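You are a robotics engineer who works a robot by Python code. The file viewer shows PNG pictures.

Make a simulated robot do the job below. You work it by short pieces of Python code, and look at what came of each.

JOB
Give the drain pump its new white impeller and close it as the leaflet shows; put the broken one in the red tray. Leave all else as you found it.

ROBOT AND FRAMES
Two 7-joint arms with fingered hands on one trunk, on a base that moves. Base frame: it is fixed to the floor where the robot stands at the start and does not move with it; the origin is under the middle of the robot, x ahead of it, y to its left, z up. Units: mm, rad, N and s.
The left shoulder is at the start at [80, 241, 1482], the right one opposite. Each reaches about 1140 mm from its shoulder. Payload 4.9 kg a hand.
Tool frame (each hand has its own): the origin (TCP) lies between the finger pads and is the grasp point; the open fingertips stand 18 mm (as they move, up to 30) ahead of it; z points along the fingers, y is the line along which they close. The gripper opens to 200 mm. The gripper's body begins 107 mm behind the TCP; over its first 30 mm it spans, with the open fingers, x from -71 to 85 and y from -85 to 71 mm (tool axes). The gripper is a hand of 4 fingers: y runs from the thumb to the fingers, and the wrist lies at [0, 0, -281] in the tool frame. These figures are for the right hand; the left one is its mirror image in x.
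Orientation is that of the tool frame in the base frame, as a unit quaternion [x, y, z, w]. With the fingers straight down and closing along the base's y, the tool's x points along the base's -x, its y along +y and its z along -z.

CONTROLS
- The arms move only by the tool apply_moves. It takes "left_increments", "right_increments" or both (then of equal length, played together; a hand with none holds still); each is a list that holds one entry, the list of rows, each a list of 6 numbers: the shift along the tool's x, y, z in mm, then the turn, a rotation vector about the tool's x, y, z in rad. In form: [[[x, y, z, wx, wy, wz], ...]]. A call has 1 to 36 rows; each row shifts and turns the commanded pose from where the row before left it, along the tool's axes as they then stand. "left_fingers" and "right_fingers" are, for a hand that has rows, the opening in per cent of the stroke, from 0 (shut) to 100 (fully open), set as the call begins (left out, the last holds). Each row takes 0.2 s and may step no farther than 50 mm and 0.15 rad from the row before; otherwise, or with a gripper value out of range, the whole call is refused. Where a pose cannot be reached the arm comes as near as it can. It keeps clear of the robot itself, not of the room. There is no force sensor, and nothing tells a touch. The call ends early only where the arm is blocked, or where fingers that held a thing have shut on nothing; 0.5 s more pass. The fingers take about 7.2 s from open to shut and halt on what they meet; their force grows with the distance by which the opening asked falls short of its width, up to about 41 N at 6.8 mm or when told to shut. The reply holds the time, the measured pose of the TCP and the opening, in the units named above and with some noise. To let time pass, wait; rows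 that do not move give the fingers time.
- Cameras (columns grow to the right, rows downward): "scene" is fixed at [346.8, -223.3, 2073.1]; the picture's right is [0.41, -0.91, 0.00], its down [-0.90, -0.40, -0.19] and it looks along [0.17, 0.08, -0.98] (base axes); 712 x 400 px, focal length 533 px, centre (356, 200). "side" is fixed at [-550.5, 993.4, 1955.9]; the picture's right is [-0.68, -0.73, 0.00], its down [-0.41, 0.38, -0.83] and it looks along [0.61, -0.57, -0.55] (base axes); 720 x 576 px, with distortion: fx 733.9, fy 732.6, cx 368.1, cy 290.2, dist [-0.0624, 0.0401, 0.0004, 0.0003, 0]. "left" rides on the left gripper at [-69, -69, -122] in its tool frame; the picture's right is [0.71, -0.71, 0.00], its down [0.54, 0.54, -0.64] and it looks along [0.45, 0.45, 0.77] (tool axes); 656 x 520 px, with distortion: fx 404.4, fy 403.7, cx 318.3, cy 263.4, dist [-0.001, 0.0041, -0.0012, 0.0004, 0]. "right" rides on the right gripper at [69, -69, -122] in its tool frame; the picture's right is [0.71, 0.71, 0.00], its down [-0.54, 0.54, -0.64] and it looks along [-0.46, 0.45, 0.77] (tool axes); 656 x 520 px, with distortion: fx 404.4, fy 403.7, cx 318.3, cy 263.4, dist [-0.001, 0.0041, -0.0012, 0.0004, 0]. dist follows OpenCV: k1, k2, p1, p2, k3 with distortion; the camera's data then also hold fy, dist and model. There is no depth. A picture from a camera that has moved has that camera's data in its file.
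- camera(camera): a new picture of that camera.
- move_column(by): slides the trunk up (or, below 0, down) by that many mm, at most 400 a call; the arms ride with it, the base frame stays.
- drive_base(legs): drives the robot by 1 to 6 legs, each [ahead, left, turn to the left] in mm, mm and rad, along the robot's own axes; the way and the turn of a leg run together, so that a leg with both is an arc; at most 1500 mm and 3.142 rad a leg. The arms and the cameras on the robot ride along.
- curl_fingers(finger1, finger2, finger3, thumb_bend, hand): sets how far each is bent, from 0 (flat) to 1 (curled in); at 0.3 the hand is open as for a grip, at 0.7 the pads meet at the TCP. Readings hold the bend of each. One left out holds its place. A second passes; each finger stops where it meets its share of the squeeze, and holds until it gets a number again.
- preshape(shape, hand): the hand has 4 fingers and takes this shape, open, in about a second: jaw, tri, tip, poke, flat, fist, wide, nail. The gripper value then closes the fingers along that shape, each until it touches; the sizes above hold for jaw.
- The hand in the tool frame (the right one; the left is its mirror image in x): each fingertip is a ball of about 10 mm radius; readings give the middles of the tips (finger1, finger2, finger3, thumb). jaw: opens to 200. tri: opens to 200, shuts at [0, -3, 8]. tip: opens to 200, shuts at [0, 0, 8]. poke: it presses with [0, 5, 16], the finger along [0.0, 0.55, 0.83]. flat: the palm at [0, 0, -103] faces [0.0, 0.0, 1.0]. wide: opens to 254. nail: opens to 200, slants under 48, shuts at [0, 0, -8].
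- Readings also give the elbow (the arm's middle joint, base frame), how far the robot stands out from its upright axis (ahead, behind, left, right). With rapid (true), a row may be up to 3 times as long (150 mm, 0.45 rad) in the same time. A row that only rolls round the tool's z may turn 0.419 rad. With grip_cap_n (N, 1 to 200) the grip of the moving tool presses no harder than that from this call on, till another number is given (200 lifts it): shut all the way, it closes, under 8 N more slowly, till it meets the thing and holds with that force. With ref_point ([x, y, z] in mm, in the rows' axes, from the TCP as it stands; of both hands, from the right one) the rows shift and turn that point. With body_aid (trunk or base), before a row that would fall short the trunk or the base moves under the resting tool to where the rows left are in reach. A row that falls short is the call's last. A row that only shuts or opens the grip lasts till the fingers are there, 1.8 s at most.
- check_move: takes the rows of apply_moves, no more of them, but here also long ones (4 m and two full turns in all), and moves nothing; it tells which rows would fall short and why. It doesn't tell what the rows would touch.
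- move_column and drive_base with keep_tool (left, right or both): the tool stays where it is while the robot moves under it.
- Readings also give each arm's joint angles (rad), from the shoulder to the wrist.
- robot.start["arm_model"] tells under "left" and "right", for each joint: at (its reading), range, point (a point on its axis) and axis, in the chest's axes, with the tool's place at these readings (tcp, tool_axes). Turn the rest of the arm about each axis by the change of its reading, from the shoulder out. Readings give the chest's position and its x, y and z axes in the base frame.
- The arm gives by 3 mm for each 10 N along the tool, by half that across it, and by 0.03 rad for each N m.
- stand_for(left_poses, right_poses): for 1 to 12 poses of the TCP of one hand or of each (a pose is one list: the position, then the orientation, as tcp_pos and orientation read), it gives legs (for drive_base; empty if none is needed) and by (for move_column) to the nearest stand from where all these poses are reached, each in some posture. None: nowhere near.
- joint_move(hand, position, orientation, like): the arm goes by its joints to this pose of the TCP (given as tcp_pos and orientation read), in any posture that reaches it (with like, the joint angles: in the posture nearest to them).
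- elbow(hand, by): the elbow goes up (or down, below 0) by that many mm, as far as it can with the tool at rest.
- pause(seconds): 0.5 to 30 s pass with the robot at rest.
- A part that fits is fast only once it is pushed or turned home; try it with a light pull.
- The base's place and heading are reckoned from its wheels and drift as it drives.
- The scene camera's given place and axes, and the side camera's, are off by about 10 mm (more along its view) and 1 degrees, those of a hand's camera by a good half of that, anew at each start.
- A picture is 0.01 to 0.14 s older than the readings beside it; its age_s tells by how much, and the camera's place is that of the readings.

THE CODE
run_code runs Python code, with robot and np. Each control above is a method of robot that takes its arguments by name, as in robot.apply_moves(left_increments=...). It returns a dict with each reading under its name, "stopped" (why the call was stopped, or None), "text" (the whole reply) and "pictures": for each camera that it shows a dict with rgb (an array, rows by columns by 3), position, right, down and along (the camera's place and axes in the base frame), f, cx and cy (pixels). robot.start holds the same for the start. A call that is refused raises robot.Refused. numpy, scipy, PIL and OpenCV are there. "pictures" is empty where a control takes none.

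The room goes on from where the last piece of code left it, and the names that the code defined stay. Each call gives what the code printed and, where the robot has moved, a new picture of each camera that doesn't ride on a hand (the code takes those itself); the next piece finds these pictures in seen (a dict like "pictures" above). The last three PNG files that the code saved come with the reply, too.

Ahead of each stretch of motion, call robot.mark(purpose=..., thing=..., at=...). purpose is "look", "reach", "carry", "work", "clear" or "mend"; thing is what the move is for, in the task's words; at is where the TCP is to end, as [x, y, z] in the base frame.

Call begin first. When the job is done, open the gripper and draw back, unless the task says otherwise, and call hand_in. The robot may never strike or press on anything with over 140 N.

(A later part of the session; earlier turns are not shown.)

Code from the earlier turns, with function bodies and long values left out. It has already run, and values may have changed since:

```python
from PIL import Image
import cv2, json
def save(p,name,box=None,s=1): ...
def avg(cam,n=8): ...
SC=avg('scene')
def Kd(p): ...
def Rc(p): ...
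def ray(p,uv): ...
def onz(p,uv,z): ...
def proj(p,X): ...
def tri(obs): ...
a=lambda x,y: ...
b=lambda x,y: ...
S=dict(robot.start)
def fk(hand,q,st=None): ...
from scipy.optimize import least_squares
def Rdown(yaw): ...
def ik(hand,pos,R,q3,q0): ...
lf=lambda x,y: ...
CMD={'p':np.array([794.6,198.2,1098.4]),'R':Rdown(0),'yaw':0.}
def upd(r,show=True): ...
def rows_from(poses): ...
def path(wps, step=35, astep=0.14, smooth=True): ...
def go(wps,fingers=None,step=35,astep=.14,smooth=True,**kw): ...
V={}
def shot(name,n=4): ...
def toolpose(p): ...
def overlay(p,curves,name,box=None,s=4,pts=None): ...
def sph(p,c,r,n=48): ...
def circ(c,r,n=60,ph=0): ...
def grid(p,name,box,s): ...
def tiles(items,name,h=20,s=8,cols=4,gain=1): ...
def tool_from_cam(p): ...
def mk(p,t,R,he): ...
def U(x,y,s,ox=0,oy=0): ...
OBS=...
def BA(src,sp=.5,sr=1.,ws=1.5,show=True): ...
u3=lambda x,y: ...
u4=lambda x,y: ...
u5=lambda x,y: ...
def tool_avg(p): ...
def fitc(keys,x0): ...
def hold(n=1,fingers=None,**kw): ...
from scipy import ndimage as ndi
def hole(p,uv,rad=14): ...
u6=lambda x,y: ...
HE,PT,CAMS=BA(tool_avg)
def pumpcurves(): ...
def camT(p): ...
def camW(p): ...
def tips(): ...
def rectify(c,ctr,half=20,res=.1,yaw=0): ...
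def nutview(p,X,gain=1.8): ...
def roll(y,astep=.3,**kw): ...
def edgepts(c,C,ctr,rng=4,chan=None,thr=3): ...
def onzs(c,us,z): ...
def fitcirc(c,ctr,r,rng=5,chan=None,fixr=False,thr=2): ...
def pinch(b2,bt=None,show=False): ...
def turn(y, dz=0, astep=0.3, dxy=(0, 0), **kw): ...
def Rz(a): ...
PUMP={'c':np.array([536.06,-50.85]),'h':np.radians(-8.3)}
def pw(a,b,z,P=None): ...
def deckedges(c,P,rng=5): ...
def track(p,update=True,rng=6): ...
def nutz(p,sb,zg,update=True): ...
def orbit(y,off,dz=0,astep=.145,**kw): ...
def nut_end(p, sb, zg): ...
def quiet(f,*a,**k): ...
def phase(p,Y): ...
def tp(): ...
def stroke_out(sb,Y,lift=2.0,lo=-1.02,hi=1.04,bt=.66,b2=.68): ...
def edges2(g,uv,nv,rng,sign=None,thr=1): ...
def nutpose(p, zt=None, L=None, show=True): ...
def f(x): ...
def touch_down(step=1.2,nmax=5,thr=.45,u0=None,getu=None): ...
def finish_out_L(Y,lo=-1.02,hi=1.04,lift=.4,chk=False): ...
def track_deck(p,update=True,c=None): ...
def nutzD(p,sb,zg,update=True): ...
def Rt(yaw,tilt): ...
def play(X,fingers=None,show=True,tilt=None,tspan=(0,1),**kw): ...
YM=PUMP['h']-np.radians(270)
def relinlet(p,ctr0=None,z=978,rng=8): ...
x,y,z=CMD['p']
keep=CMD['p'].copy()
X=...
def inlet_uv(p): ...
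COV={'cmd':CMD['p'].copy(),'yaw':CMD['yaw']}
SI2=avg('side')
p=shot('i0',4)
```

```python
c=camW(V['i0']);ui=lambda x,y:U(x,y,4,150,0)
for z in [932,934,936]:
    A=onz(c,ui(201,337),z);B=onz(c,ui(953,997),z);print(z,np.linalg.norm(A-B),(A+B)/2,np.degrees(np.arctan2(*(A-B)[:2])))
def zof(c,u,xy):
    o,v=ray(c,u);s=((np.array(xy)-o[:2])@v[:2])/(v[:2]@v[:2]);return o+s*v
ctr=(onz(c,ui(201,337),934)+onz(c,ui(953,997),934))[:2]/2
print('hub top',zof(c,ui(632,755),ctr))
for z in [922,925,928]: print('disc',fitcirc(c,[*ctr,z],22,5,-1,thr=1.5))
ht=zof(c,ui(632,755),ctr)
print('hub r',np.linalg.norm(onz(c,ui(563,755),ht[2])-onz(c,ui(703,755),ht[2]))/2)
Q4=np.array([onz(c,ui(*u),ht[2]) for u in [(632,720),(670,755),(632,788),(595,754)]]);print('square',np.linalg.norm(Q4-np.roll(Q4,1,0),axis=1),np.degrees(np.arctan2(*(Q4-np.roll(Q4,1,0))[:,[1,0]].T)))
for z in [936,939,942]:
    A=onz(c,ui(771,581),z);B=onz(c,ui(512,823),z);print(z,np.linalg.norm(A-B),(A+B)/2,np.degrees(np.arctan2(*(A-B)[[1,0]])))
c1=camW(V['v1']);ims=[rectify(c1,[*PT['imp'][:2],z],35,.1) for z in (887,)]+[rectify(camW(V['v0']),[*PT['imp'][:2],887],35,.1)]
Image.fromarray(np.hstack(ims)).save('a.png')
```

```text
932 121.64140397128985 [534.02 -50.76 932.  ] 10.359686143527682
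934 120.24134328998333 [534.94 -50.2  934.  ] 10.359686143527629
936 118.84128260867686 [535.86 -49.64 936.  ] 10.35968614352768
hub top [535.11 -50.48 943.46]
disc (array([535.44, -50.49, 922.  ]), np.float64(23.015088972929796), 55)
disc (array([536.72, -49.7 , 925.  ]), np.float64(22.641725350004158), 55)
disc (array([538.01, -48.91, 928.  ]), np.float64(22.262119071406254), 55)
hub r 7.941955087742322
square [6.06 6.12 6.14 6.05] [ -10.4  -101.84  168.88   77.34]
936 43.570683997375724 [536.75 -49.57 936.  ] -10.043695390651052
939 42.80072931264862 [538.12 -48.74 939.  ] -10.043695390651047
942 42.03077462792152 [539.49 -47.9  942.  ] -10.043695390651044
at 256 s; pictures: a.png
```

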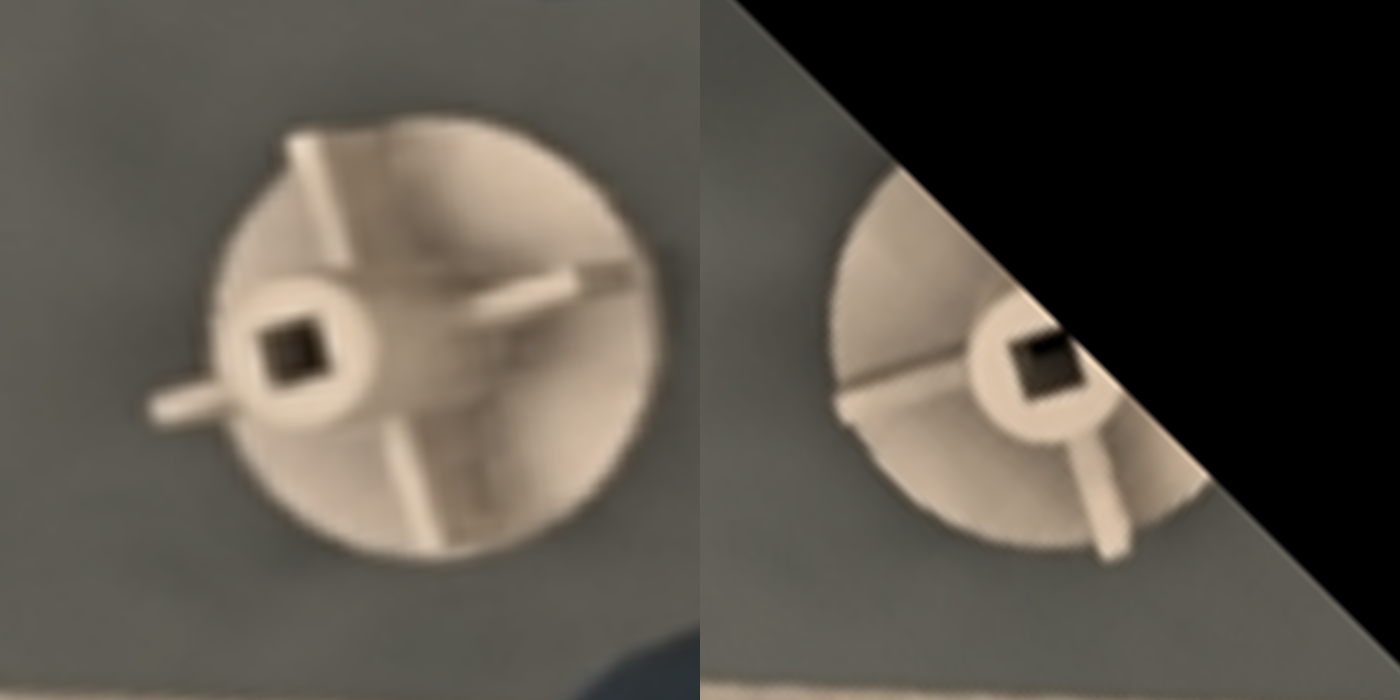

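```python
PUMP.update(c=np.array([535.3,-50.]),h=np.radians(-10.5))
YI=np.radians(-10.3-270-45)
go([(536.2,-49.6,965,YI),(536.2,-49.6,947,YI)],step=8,fingers=14);tips()
p=shot('i1',4);c,P,n,e=track_deck(p);print(P,n,e);t,R=c['T'];print('rel',P['c']-t[:2])
print(fitcirc(c,[*P['c'],944],8,4,thr=1))
save(p,'a.png',(130,40,490,340),3.5)
```

```text
t 257.9 stop None pos [536.6 -50.6 944.6] err [ 0.4 -1.  -2.4] rot err(mrad) [3.22 3.1  3.72] w 27.8 q [ 0.38  1.17 -1.82  1.82  1.11 -1.45 -2.58]
   tips [[-146.0, 0.3, -12.4], [0.3, 23.8, 9.1], [143.6, 0.0, -10.8], [-0.2, -23.5, 7.8]] [0.0, 0.65, 0.0, 0.65] tip
{'h': np.float64(-0.1860946292005207), 'c': array([536.24, -49.26])} [34, 37] 0.026159584413664394
rel [0.06 1.14]
(array([535.29, -49.28, 944.  ]), np.float64(7.753842141456535), 69)
at 258 s; pictures: scene, side, a.png
```

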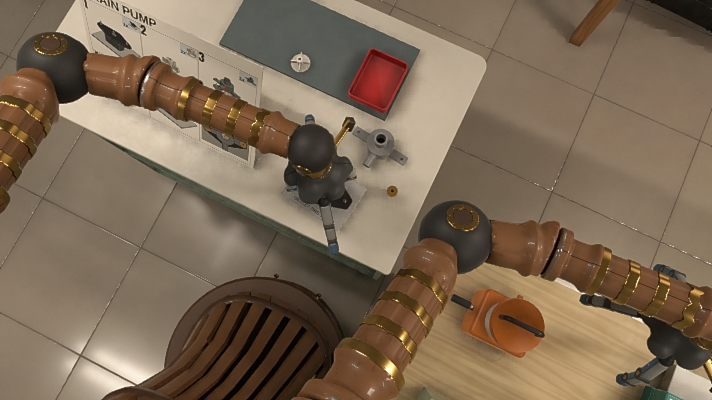

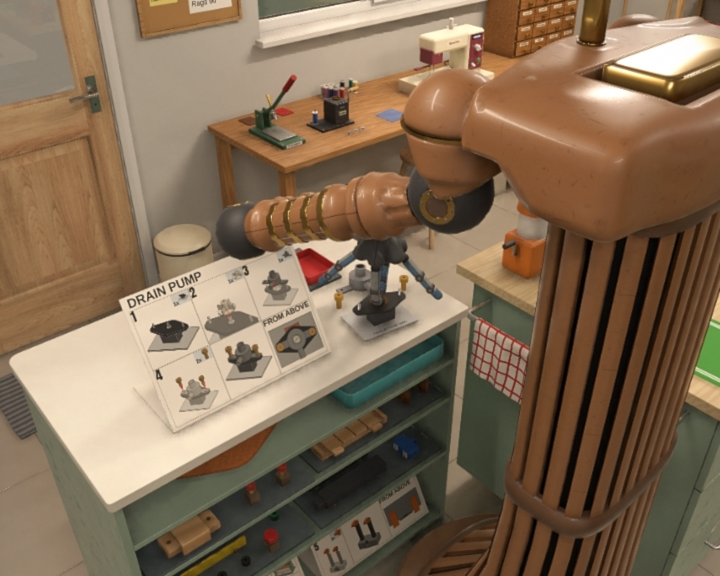

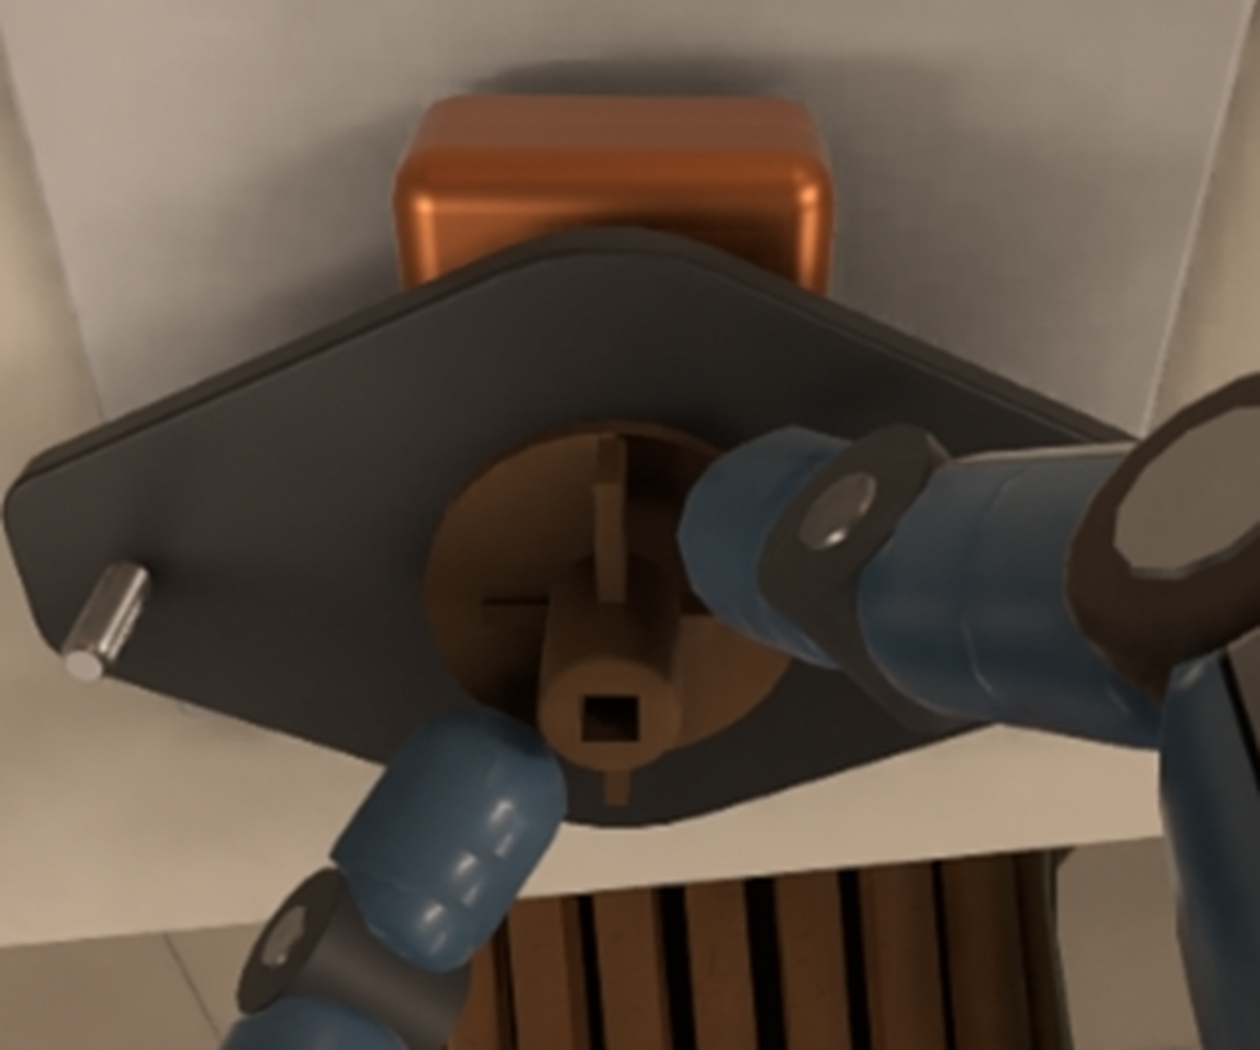

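```python
robot.mark(purpose='work',thing='broken impeller: pull off the shaft',at=[536,-49,975])
play([(536.1,-49.0,947,YI)],fingers=0,grip_cap_n=18);hold(2);tips();p=shot('i2',4);save(p,'a.png',(130,40,490,340),3)
x,y,z=CMD['p'];go([(x,y,z+8,YI)],step=2);tips();p=shot('i3',4);save(p,'b.png',(130,40,490,340),3)
for k in ['i2','i3']: print(track_deck(V[k],False)[1:])
```

```text
t 259.4 stop None pos [535.8 -50.6 945.3] err [-0.3 -1.6 -1.7] rot err(mrad) [3.22 3.1  3.72] w 11.4 q [ 0.38  1.17 -1.82  1.82  1.11 -1.45 -2.58]
t 260.2 stop None pos [535.8 -50.6 945.4] err [-0.3 -1.6 -1.6] rot err(mrad) [3.22 3.1  3.72] w 11.4 q [ 0.38  1.17 -1.82  1.82  1.11 -1.45 -2.58]
   tips [[-116.0, -0.2, 5.9], [0.7, 15.5, 7.3], [119.3, -0.7, 5.0], [0.3, -11.9, 8.1]] [0.26, 0.68, 0.23, 0.68] tip
t 261.5 stop None pos [535.2 -48.7 952.1] err [-0.9  0.3 -2.9] rot err(mrad) [-1.19  3.82  3.72] w 11.4 q [ 0.39  1.18 -1.82  1.83  1.12 -1.45 -2.58]
   tips [[-116.0, -0.2, 5.9], [0.7, 15.5, 7.3], [116.1, 0.1, 5.8], [0.3, -11.9, 8.1]] [0.26, 0.68, 0.26, 0.68] tip
({'h': np.float64(-0.18747116844800474), 'c': array([536.19, -49.01])}, [32, 37], np.float64(0.027286913227748677))
({'h': np.float64(-0.18764662149647854), 'c': array([536.21, -48.47])}, [36, 37], np.float64(0.02465267393229542))
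at 261 s; pictures: scene, side, a.png, b.png
```

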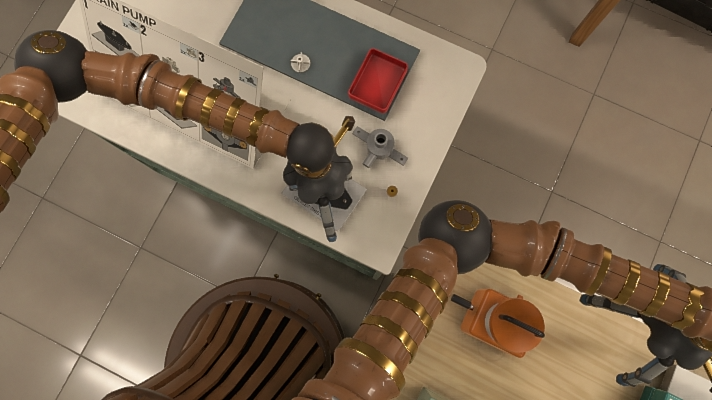

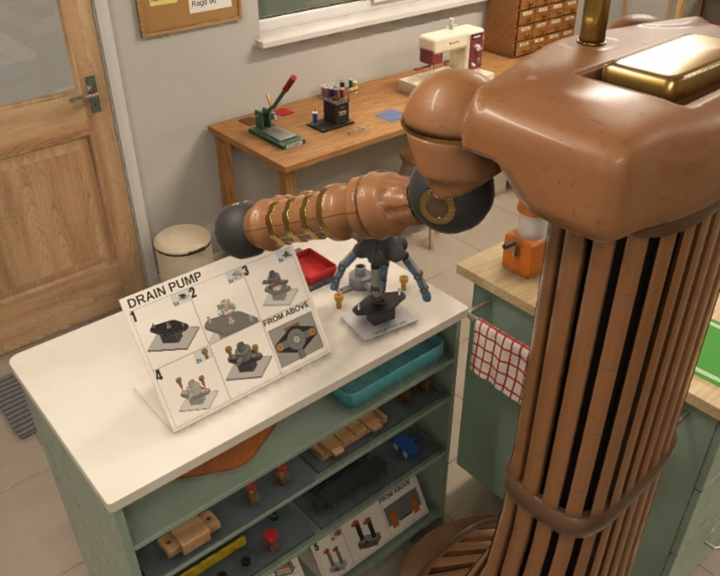

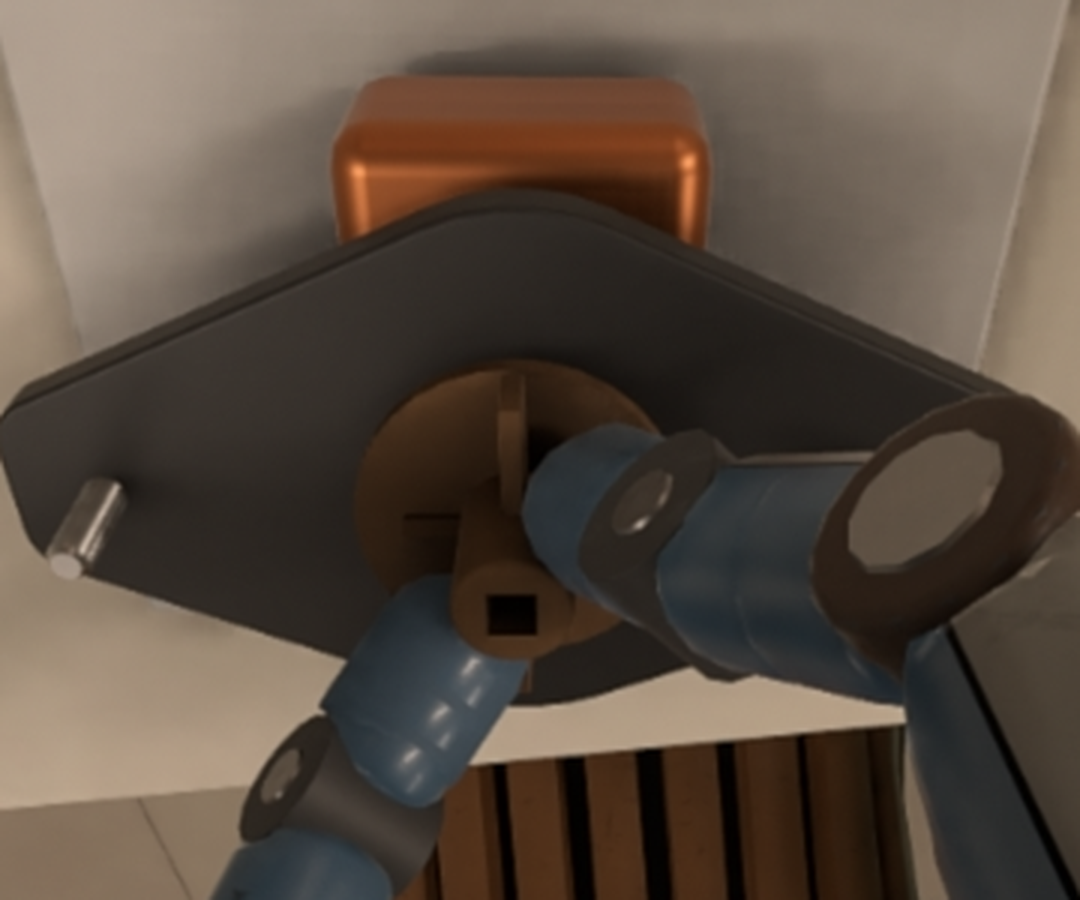

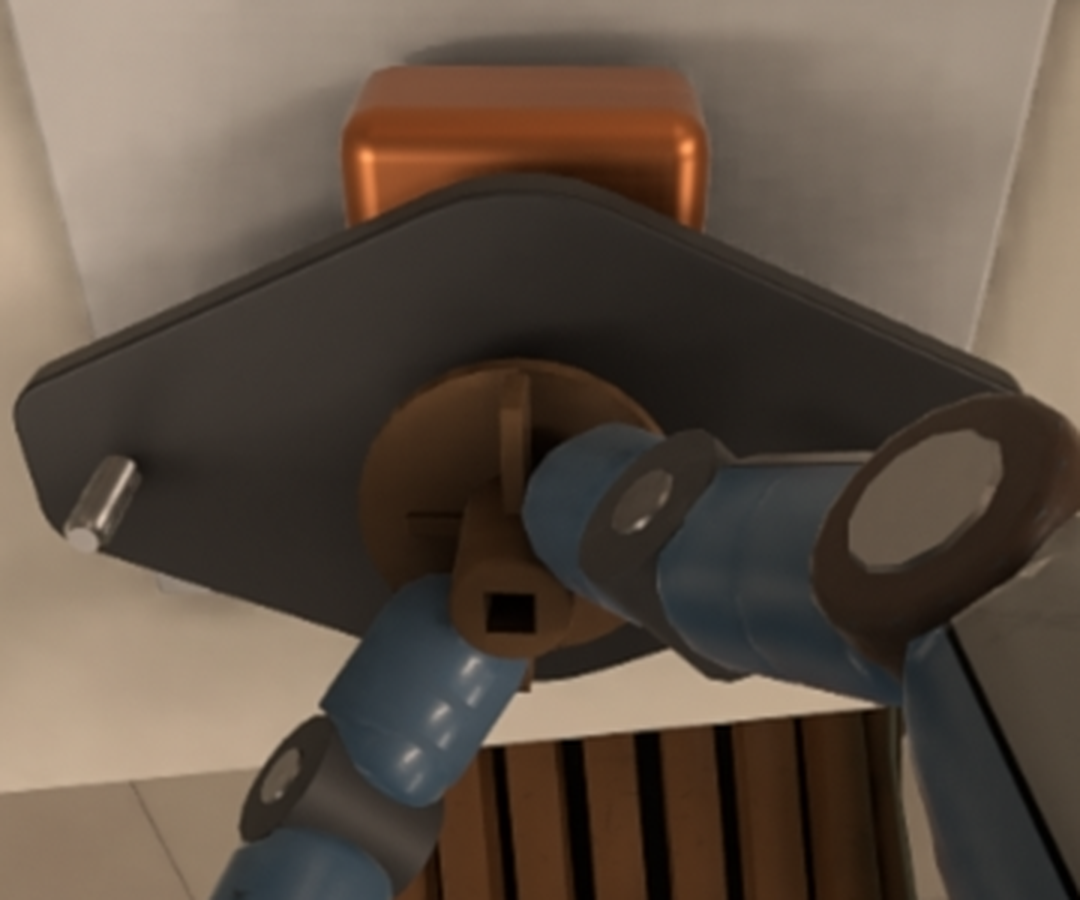

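```python
x,y,z=CMD['p']
robot.mark(purpose='carry',thing='broken impeller',at=[836,-57,900])
X=[(x,y,z+d,YI) for d in (3,7,11,15,19,24)]+[(x+4,y-1,z+29,YI),(x+14,y-3,z+32,YI),(x+28,y-7,z+33,YI),(x+44,y-11,z+33,YI),(x+58,y-15,z+33,YI),(x+66,y-17,z+33,YI)]
play(X);tips();p=shot('i4',6);save(p,'a.png',(170,130,450,380),4.5)
print(track_deck(p,False)[1:])
c=camW(V['v2'])
for u in [(400,266),(265,700),(655,880),(840,540)]: print(onz(c,U(*u,4,180,80),895))
print(onz(camW(V['v1']),U(660,135,2.5,120),895),onz(camW(V['v1']),U(205,50,2.5,120),895))
SC3=avg('scene');SI3=avg('side');save(SI3,'b.png',(330,260,430,350),10)
```

```text
t 264.3 stop None pos [604.2 -66.9 986.9] err [ 2.1 -0.9 -1.1] rot err(mrad) [2.62 5.01 5.63] w 11.3 q [ 0.31  1.23 -1.72  1.67  1.22 -1.46 -2.7 ]
   tips [[-116.0, -0.2, 5.9], [0.7, 15.5, 7.3], [116.1, 0.1, 5.8], [0.3, -11.9, 8.1]] [0.26, 0.68, 0.26, 0.68] tip
({'h': np.float64(-0.18541263856063595), 'c': array([ 551.65, -108.83])}, [32], np.float64(0.04373860625634762))
[765.56 -99.87 895.  ]
[ 868.21 -108.24  895.  ]
[898.42 -12.11 895.  ]
[798.64  -5.23 895.  ]
[765.08  -6.62 895.  ] [890.95  -9.86 895.  ]
at 264 s; pictures: scene, side, a.png, b.png
```

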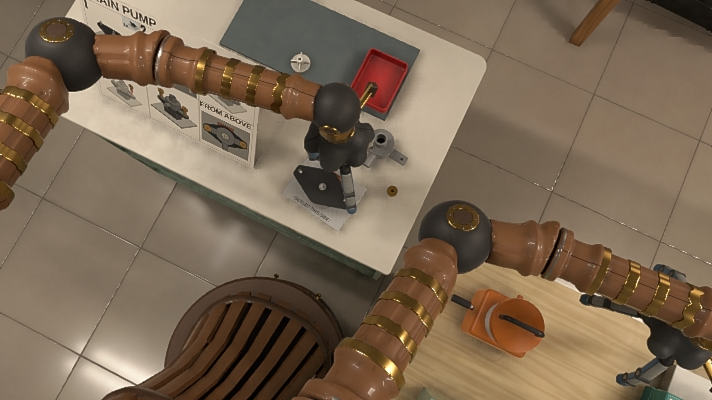

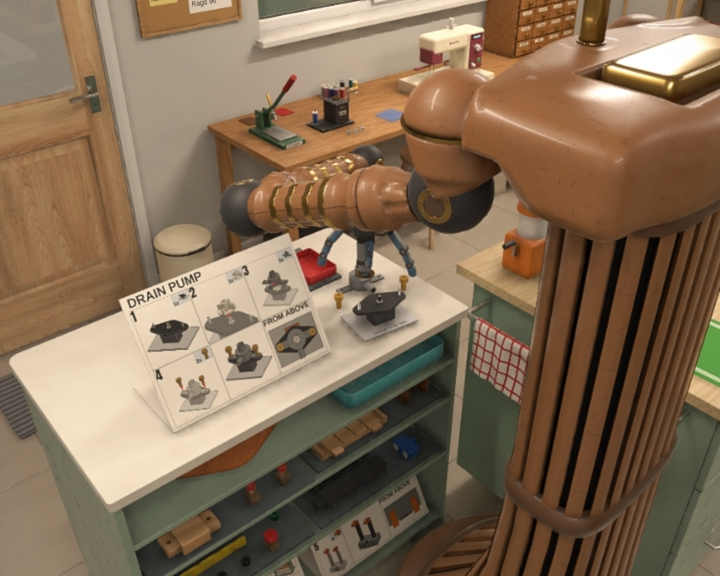

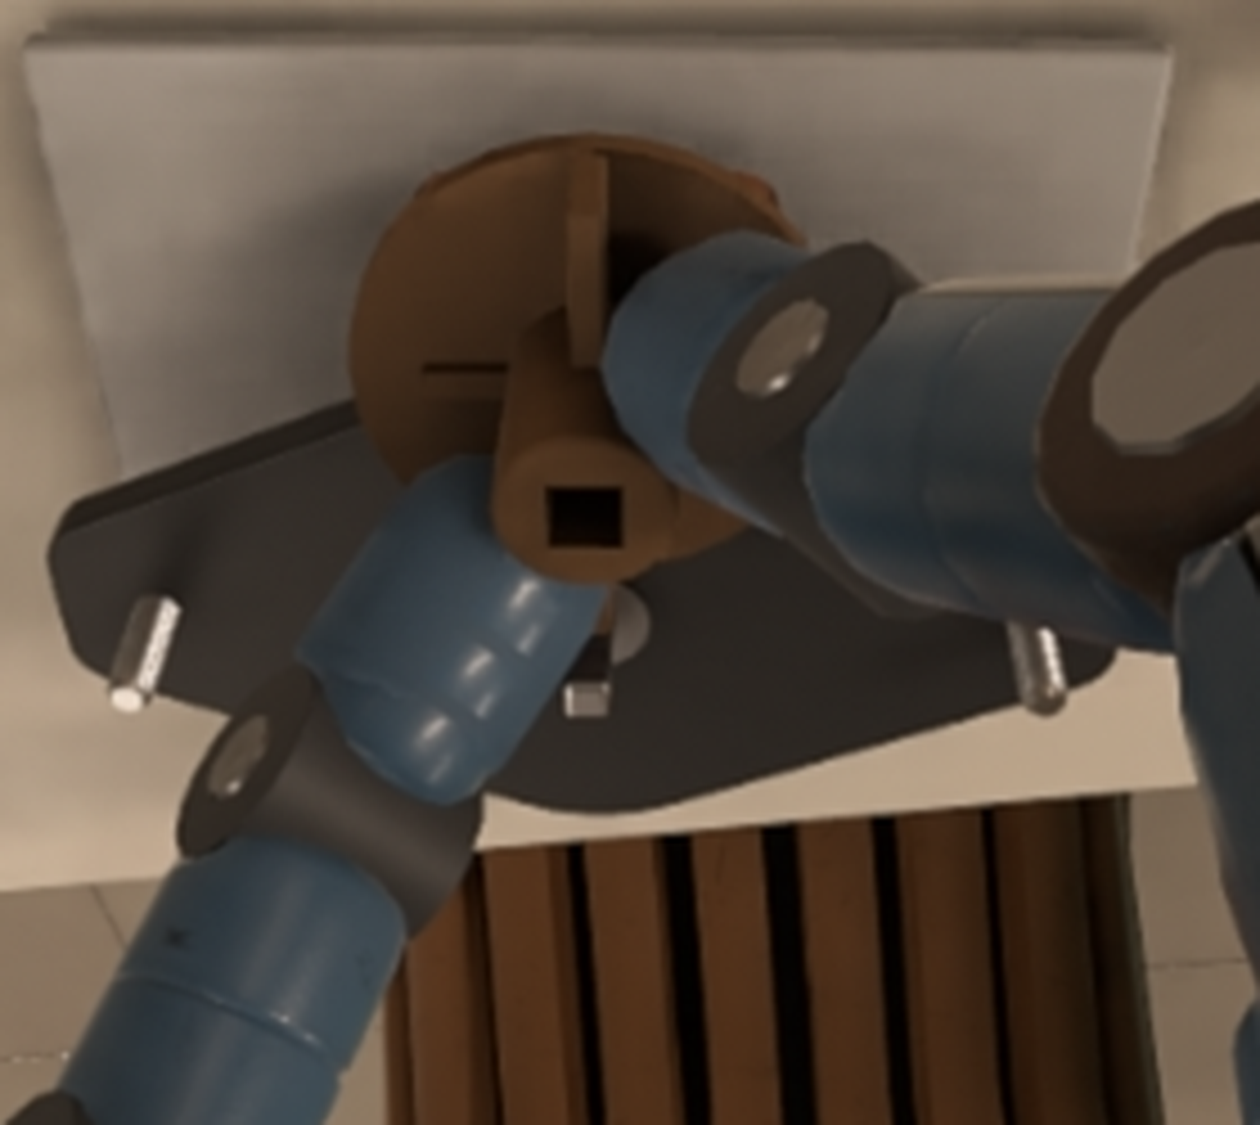

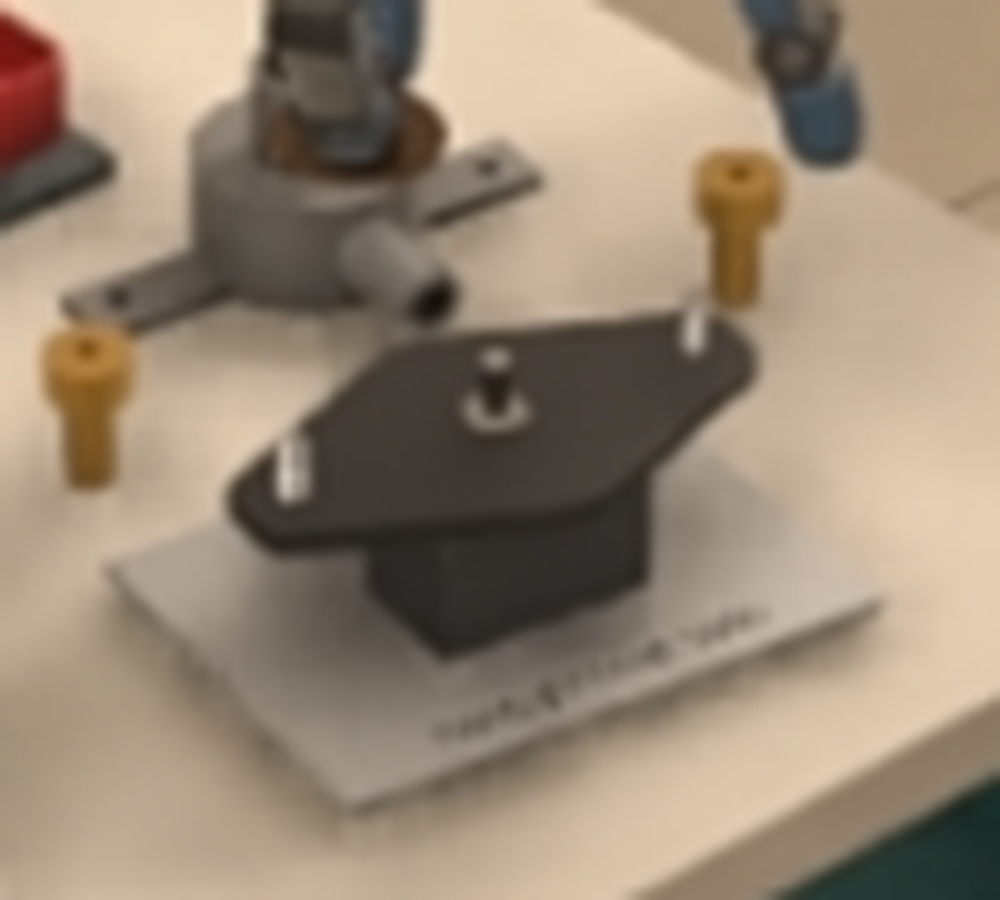

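```python
YT=-5.3
X=np.vstack([path([(770,-52,980,YT),(803,-48,950,YT),(805,-48,915,YT)],step=24),[[805,-48,906,YT],[805,-48,901,YT],[805,-48,898.5,YT]]])
ck=robot.check_move(left_increments=[rows_from([(x[:3],Rdown(x[3])) for x in X])]);print(ck['text'])
```

```text
every row is in reach
left fingertips at the last pose, as now bent (base frame): [[869.0, 49.0, 891.0], [793.0, -39.0, 890.0], [741.0, -145.0, 891.0], [816.0, -55.0, 889.0]]
at 264 s; pictures: scene, side
```

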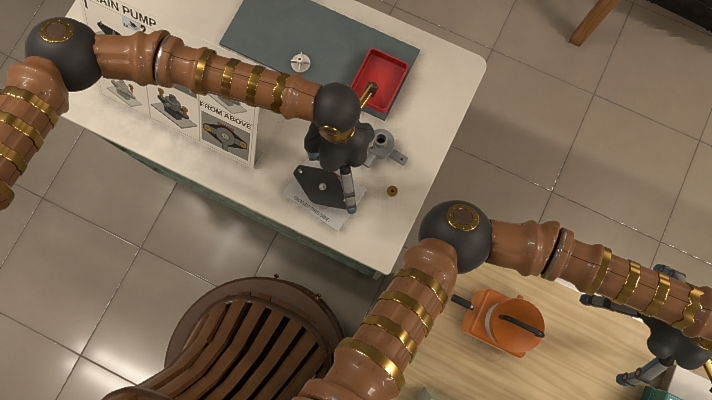

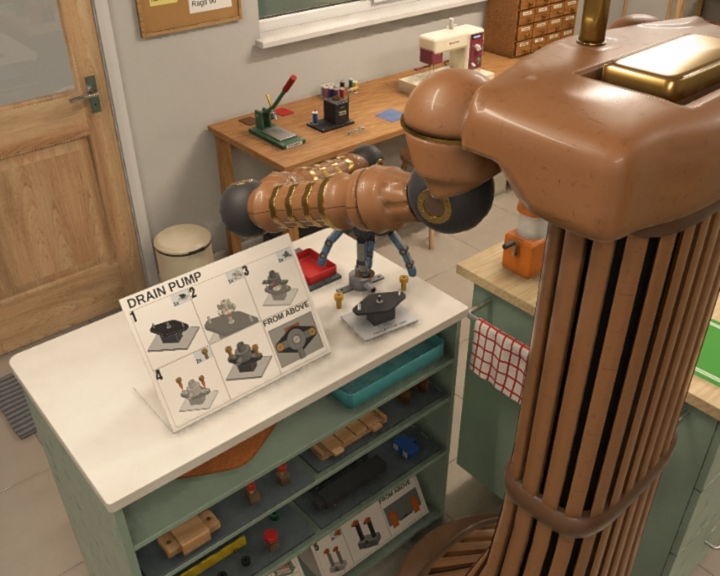

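```python
robot.mark(purpose='carry',thing='broken impeller',at=[805,-48,895])
play(X);tips();p=shot('tmp',2);print(S['left_elbow'],S['chest position'])
def sqhole(p,uv=(300,245),rad=15,dark=True):
    g=p['rgb'][...,0].astype(float);x0,y0=int(uv[0]),int(uv[1]);w=g[y0-rad:y0+rad+1,x0-rad:x0+rad+1];lo=np.percentile(w,10);hi=np.percentile(w,65)
    W=np.clip(((hi-w)/(hi-lo)-.35)*3,0,1);lab,_=ndi.label(W>0);W=W*(lab==lab[rad,rad]);cy,cx=ndi.center_of_mass(W);return np.array([x0-rad+cx,y0-rad+cy])
print(sqhole(V['i4']),sqhole(p));save(p,'a.png',None,1.5)
```

```text
t 267.8 stop None pos [805.5 -47.5 896.9] err [ 0.5  0.5 -1.6] rot err(mrad) [4.47 0.12 8.49] w 11.3 q [ 0.01  1.18 -1.58  0.75  1.3  -1.28 -2.94]
   tips [[-116.0, -0.2, 5.9], [0.7, 15.5, 7.3], [116.1, 0.1, 5.8], [0.3, -11.9, 8.1]] [0.26, 0.68, 0.26, 0.68] tip
[492.9, 202.1, 1309.1] [7.9, -2.8, 1480.9]
[299.58 244.21] [299.48 244.9 ]
at 268 s; pictures: scene, side, a.png
```

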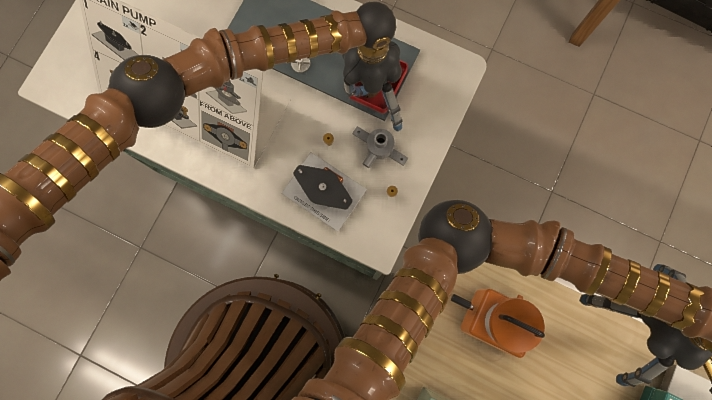

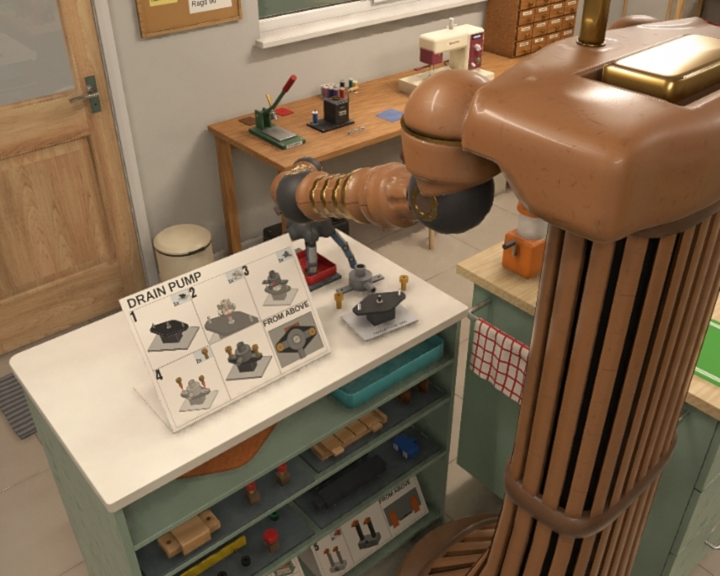

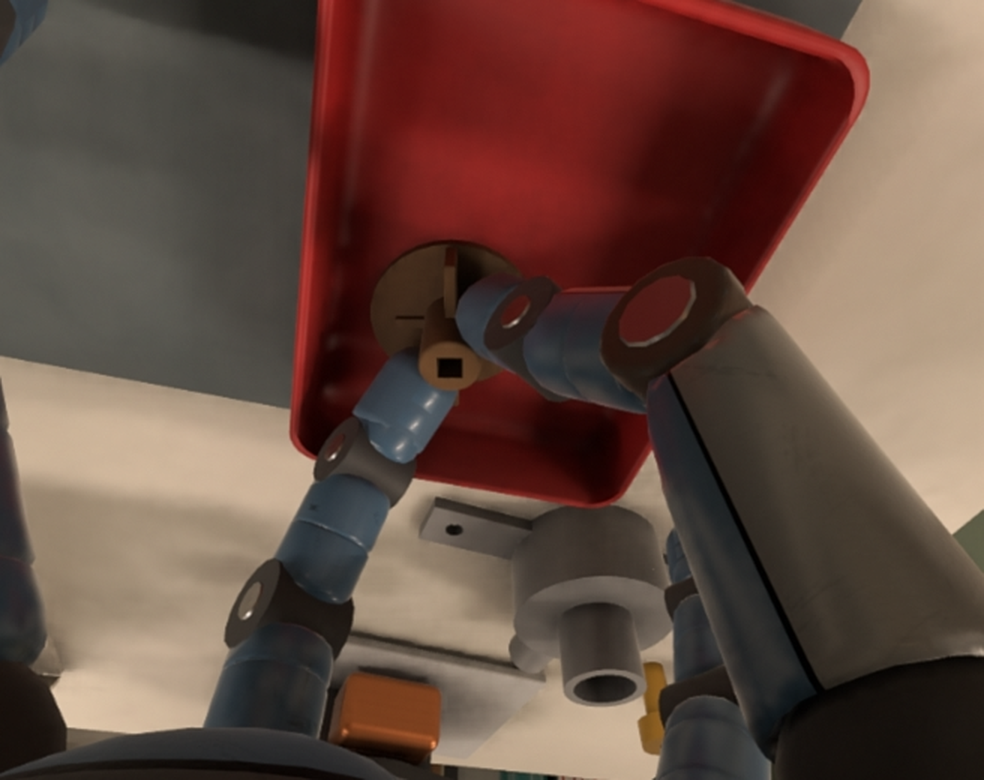

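```python
robot.mark(purpose='clear',thing='broken impeller',at=[805,-48,940])
play([(805,-48,898,YT)],fingers=14);tips();p=shot('tmp',2);print(sqhole(p,(302,243)));save(p,'b.png',(150,100,450,350),3)
YP=np.radians(18.5-315)
if S['left_gripper_width']<22: hold(2);tips()
robot.mark(purpose='reach',thing='new white impeller',at=[800,134,896])
go([(805,-48,925,YT),(806,-10,950,YT),(803,110,950,YP),(800,134,932,YP)],step=22);print(S['left_elbow']);tips()
p=shot('j0',4);save(p,'a.png',None,2)
```

```text
t 269.9 stop None pos [806.2 -46.9 895.7] err [ 1.2  1.1 -2.3] rot err(mrad) [3.52 1.89 8.49] w 27.4 q [ 0.01  1.18 -1.58  0.74  1.3  -1.28 -2.94]
   tips [[-146.1, 0.2, -13.0], [-0.2, 23.7, 8.4], [145.6, -0.4, -13.5], [0.3, -24.0, 8.5]] [0.0, 0.64, 0.0, 0.64] tip
[305.4  244.18]
t 273.4 stop None pos [800.7 134.6 930.2] err [ 0.7  0.6 -1.8] rot err(mrad) [0.   0.   1.71] w 27.4 q [ 0.44  1.2  -1.64  1.14  1.25 -1.35 -2.85]
[472.5, 380.0, 1312.3]
   tips [[-146.1, 0.2, -13.0], [-0.2, 23.7, 8.4], [145.6, -0.4, -13.5], [0.3, -24.0, 8.5]] [0.0, 0.64, 0.0, 0.64] tip
at 273 s; pictures: scene, side, b.png, a.png
```

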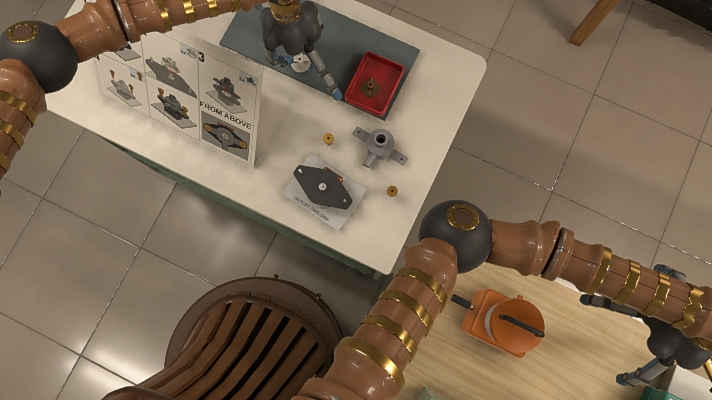

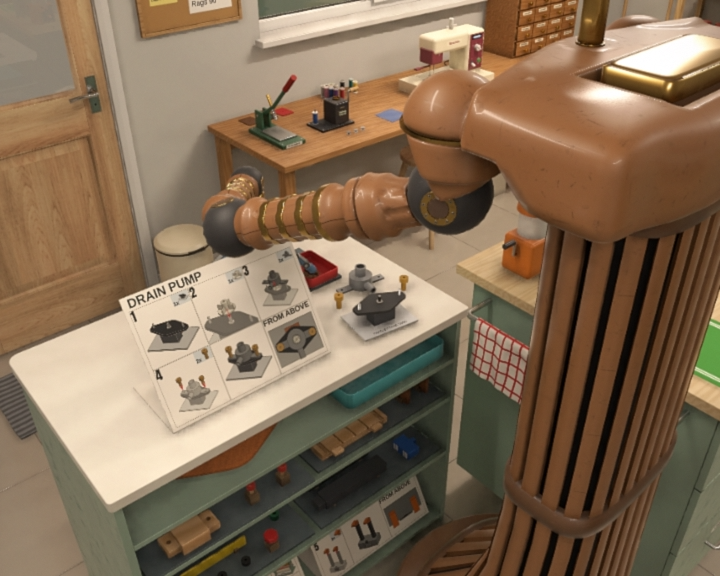

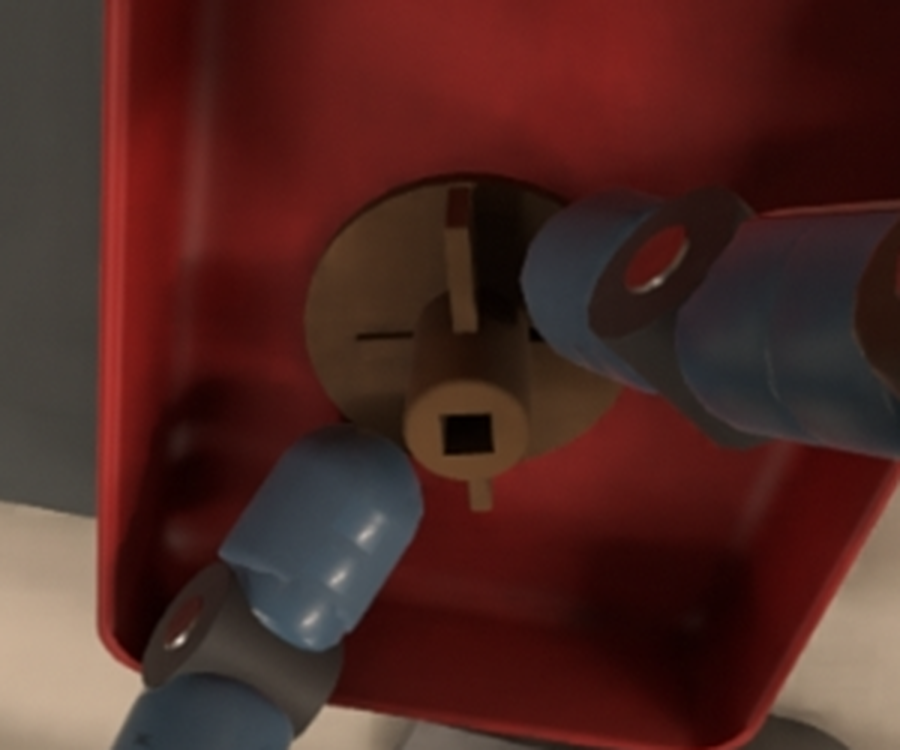

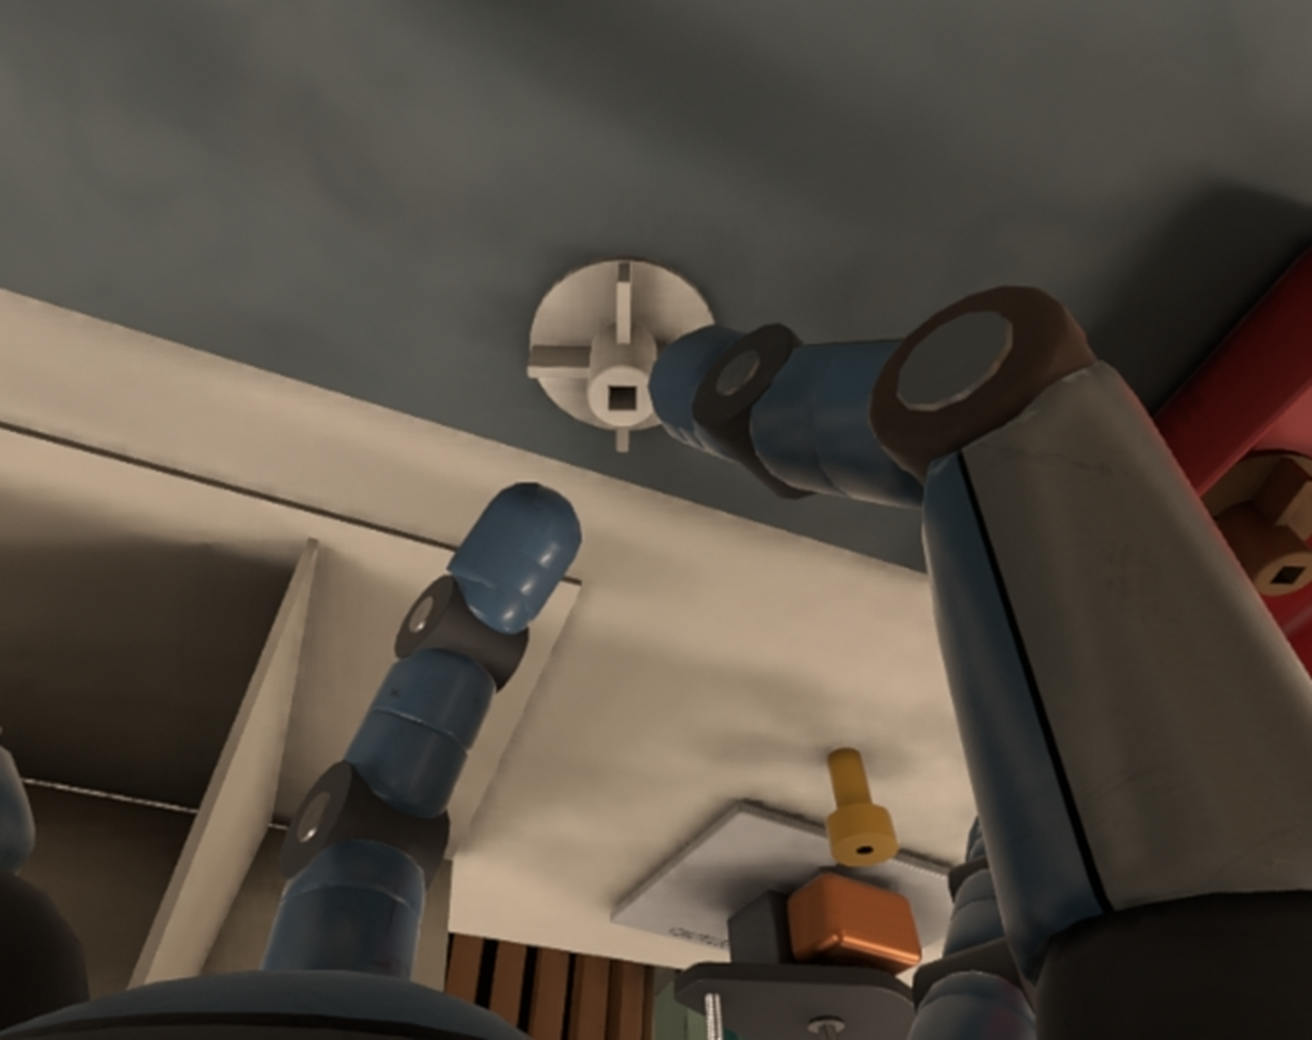

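```python
def trayc(p):
    f=p['rgb'].astype(float);m=(f[...,0]>2.2*f[...,1])&(f[...,0]>50);m[:,:330]=0;m[125:]=0;m[:,420:]=0;m=ndi.binary_fill_holes(ndi.binary_closing(m,iterations=2));pts=np.argwhere(m)[:,::-1].astype(np.float32);(cx,cy),wh,ang=cv2.minAreaRect(pts);return onz(p,(cx,cy),890),ang
print(trayc(SC),trayc(seen['scene']))
def sqfit(c,ctr,h,half=3.05,sign=1,thr=2):
    ctr=np.array(ctr,float);g=ndi.gaussian_filter(c['rgb'].astype(float).mean(2),.5)
    for rg in (4,2):
        XS=[]
        for k in range(4):
            n=Rz(h+k*np.pi/2)@[1,0,0];e=Rz(h+k*np.pi/2)@[0,1,0];C=ctr+half*n+np.linspace(-2.1,2.1,12)[:,None]*e;uv=proj(c,C);us=edges2(g,uv,proj(c,C+n*.1)-uv,rg,sign,thr);XS.append(onzs(c,us,ctr[2])[:,:2])
        def f(x): return np.concatenate([(X-x[:2])@[np.cos(x[2]+k*np.pi/2),np.sin(x[2]+k*np.pi/2)]-x[3] for k,X in enumerate(XS)])
        x=least_squares(f,[*ctr[:2],h,half],loss='soft_l1',f_scale=.05).x;ctr[:2]=x[:2];h=x[2];half=x[3]
    return ctr,np.degrees(h),2*half
c=camW(V['j0']);X0=onz(c,U(622,398,2),893.5);ctr,hh,w=sqfit(c,X0,np.radians(18.5));print(ctr,hh,w)
u=proj(c,ctr)[0]
print(tri([(c,u),(camW(V['v1']),OBS['imp']['v1']),(camW(V['v0']),OBS['imp']['v0'])]))
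print(fitcirc(c,[*ctr[:2],871.3],23,4,-1,thr=8))
A=onz(c,U(623.5,283,2),882.5);B=onz(c,U(622,450,2),882.5);print(np.degrees(np.arctan2(*(A-B)[[1,0]])),(A+B)/2,np.linalg.norm(A-B))
print(c['T'][0])
```

```text
(array([839.89, -59.12, 890.  ]), 26.56505012512207) (array([829.27, -52.84, 890.  ]), 25.709951400756836)
[798.91 132.46 893.5 ] 17.583632034846264 6.191297503465001
(array([799.9 , 133.36, 895.76]), [0.6, 0.09, 0.54])
(array([798.82, 132.38, 871.3 ]), np.float64(22.982775696669854), 48)
17.442508119945387 [799.18 132.65 882.5 ] 43.85138012141021
[800.27 134.19 929.79]
at 273 s; pictures: none, as the robot has not moved
```

```python
YP=np.radians(17.5-315)
go([(798.8,132.4,912,YP),(798.8,132.4,897,YP)],step=9);p=shot('j1',3);c=camW(p);ctr,hh,w=sqfit(c,[799,132.5,893.7],np.radians(17.5));t,R=c['T'];print(ctr,hh,w,'tool',R.T@(ctr-t));print(fitcirc(c,[*ctr[:2],871.5],23,4,-1,thr=8),S['left_elbow'])
save(p,'a.png',(200,120,430,310),5)
```

```text
t 274.9 stop None pos [798.7 130.5 892.8] err [-0.1 -1.9 -4.2] rot err(mrad) [0.67 2.75 0.3 ] w 27.4 q [ 0.41  1.17 -1.67  1.07  1.25 -1.3  -2.89]
[799.53 132.33 893.7 ] 16.69434113012516 6.310582947609083 tool [-2.16 -0.04  0.49]
(array([799.24, 132.26, 871.5 ]), np.float64(22.824524878306388), 37) [471.8, 367.5, 1302.3]
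at 275 s; pictures: scene, side, a.png
```

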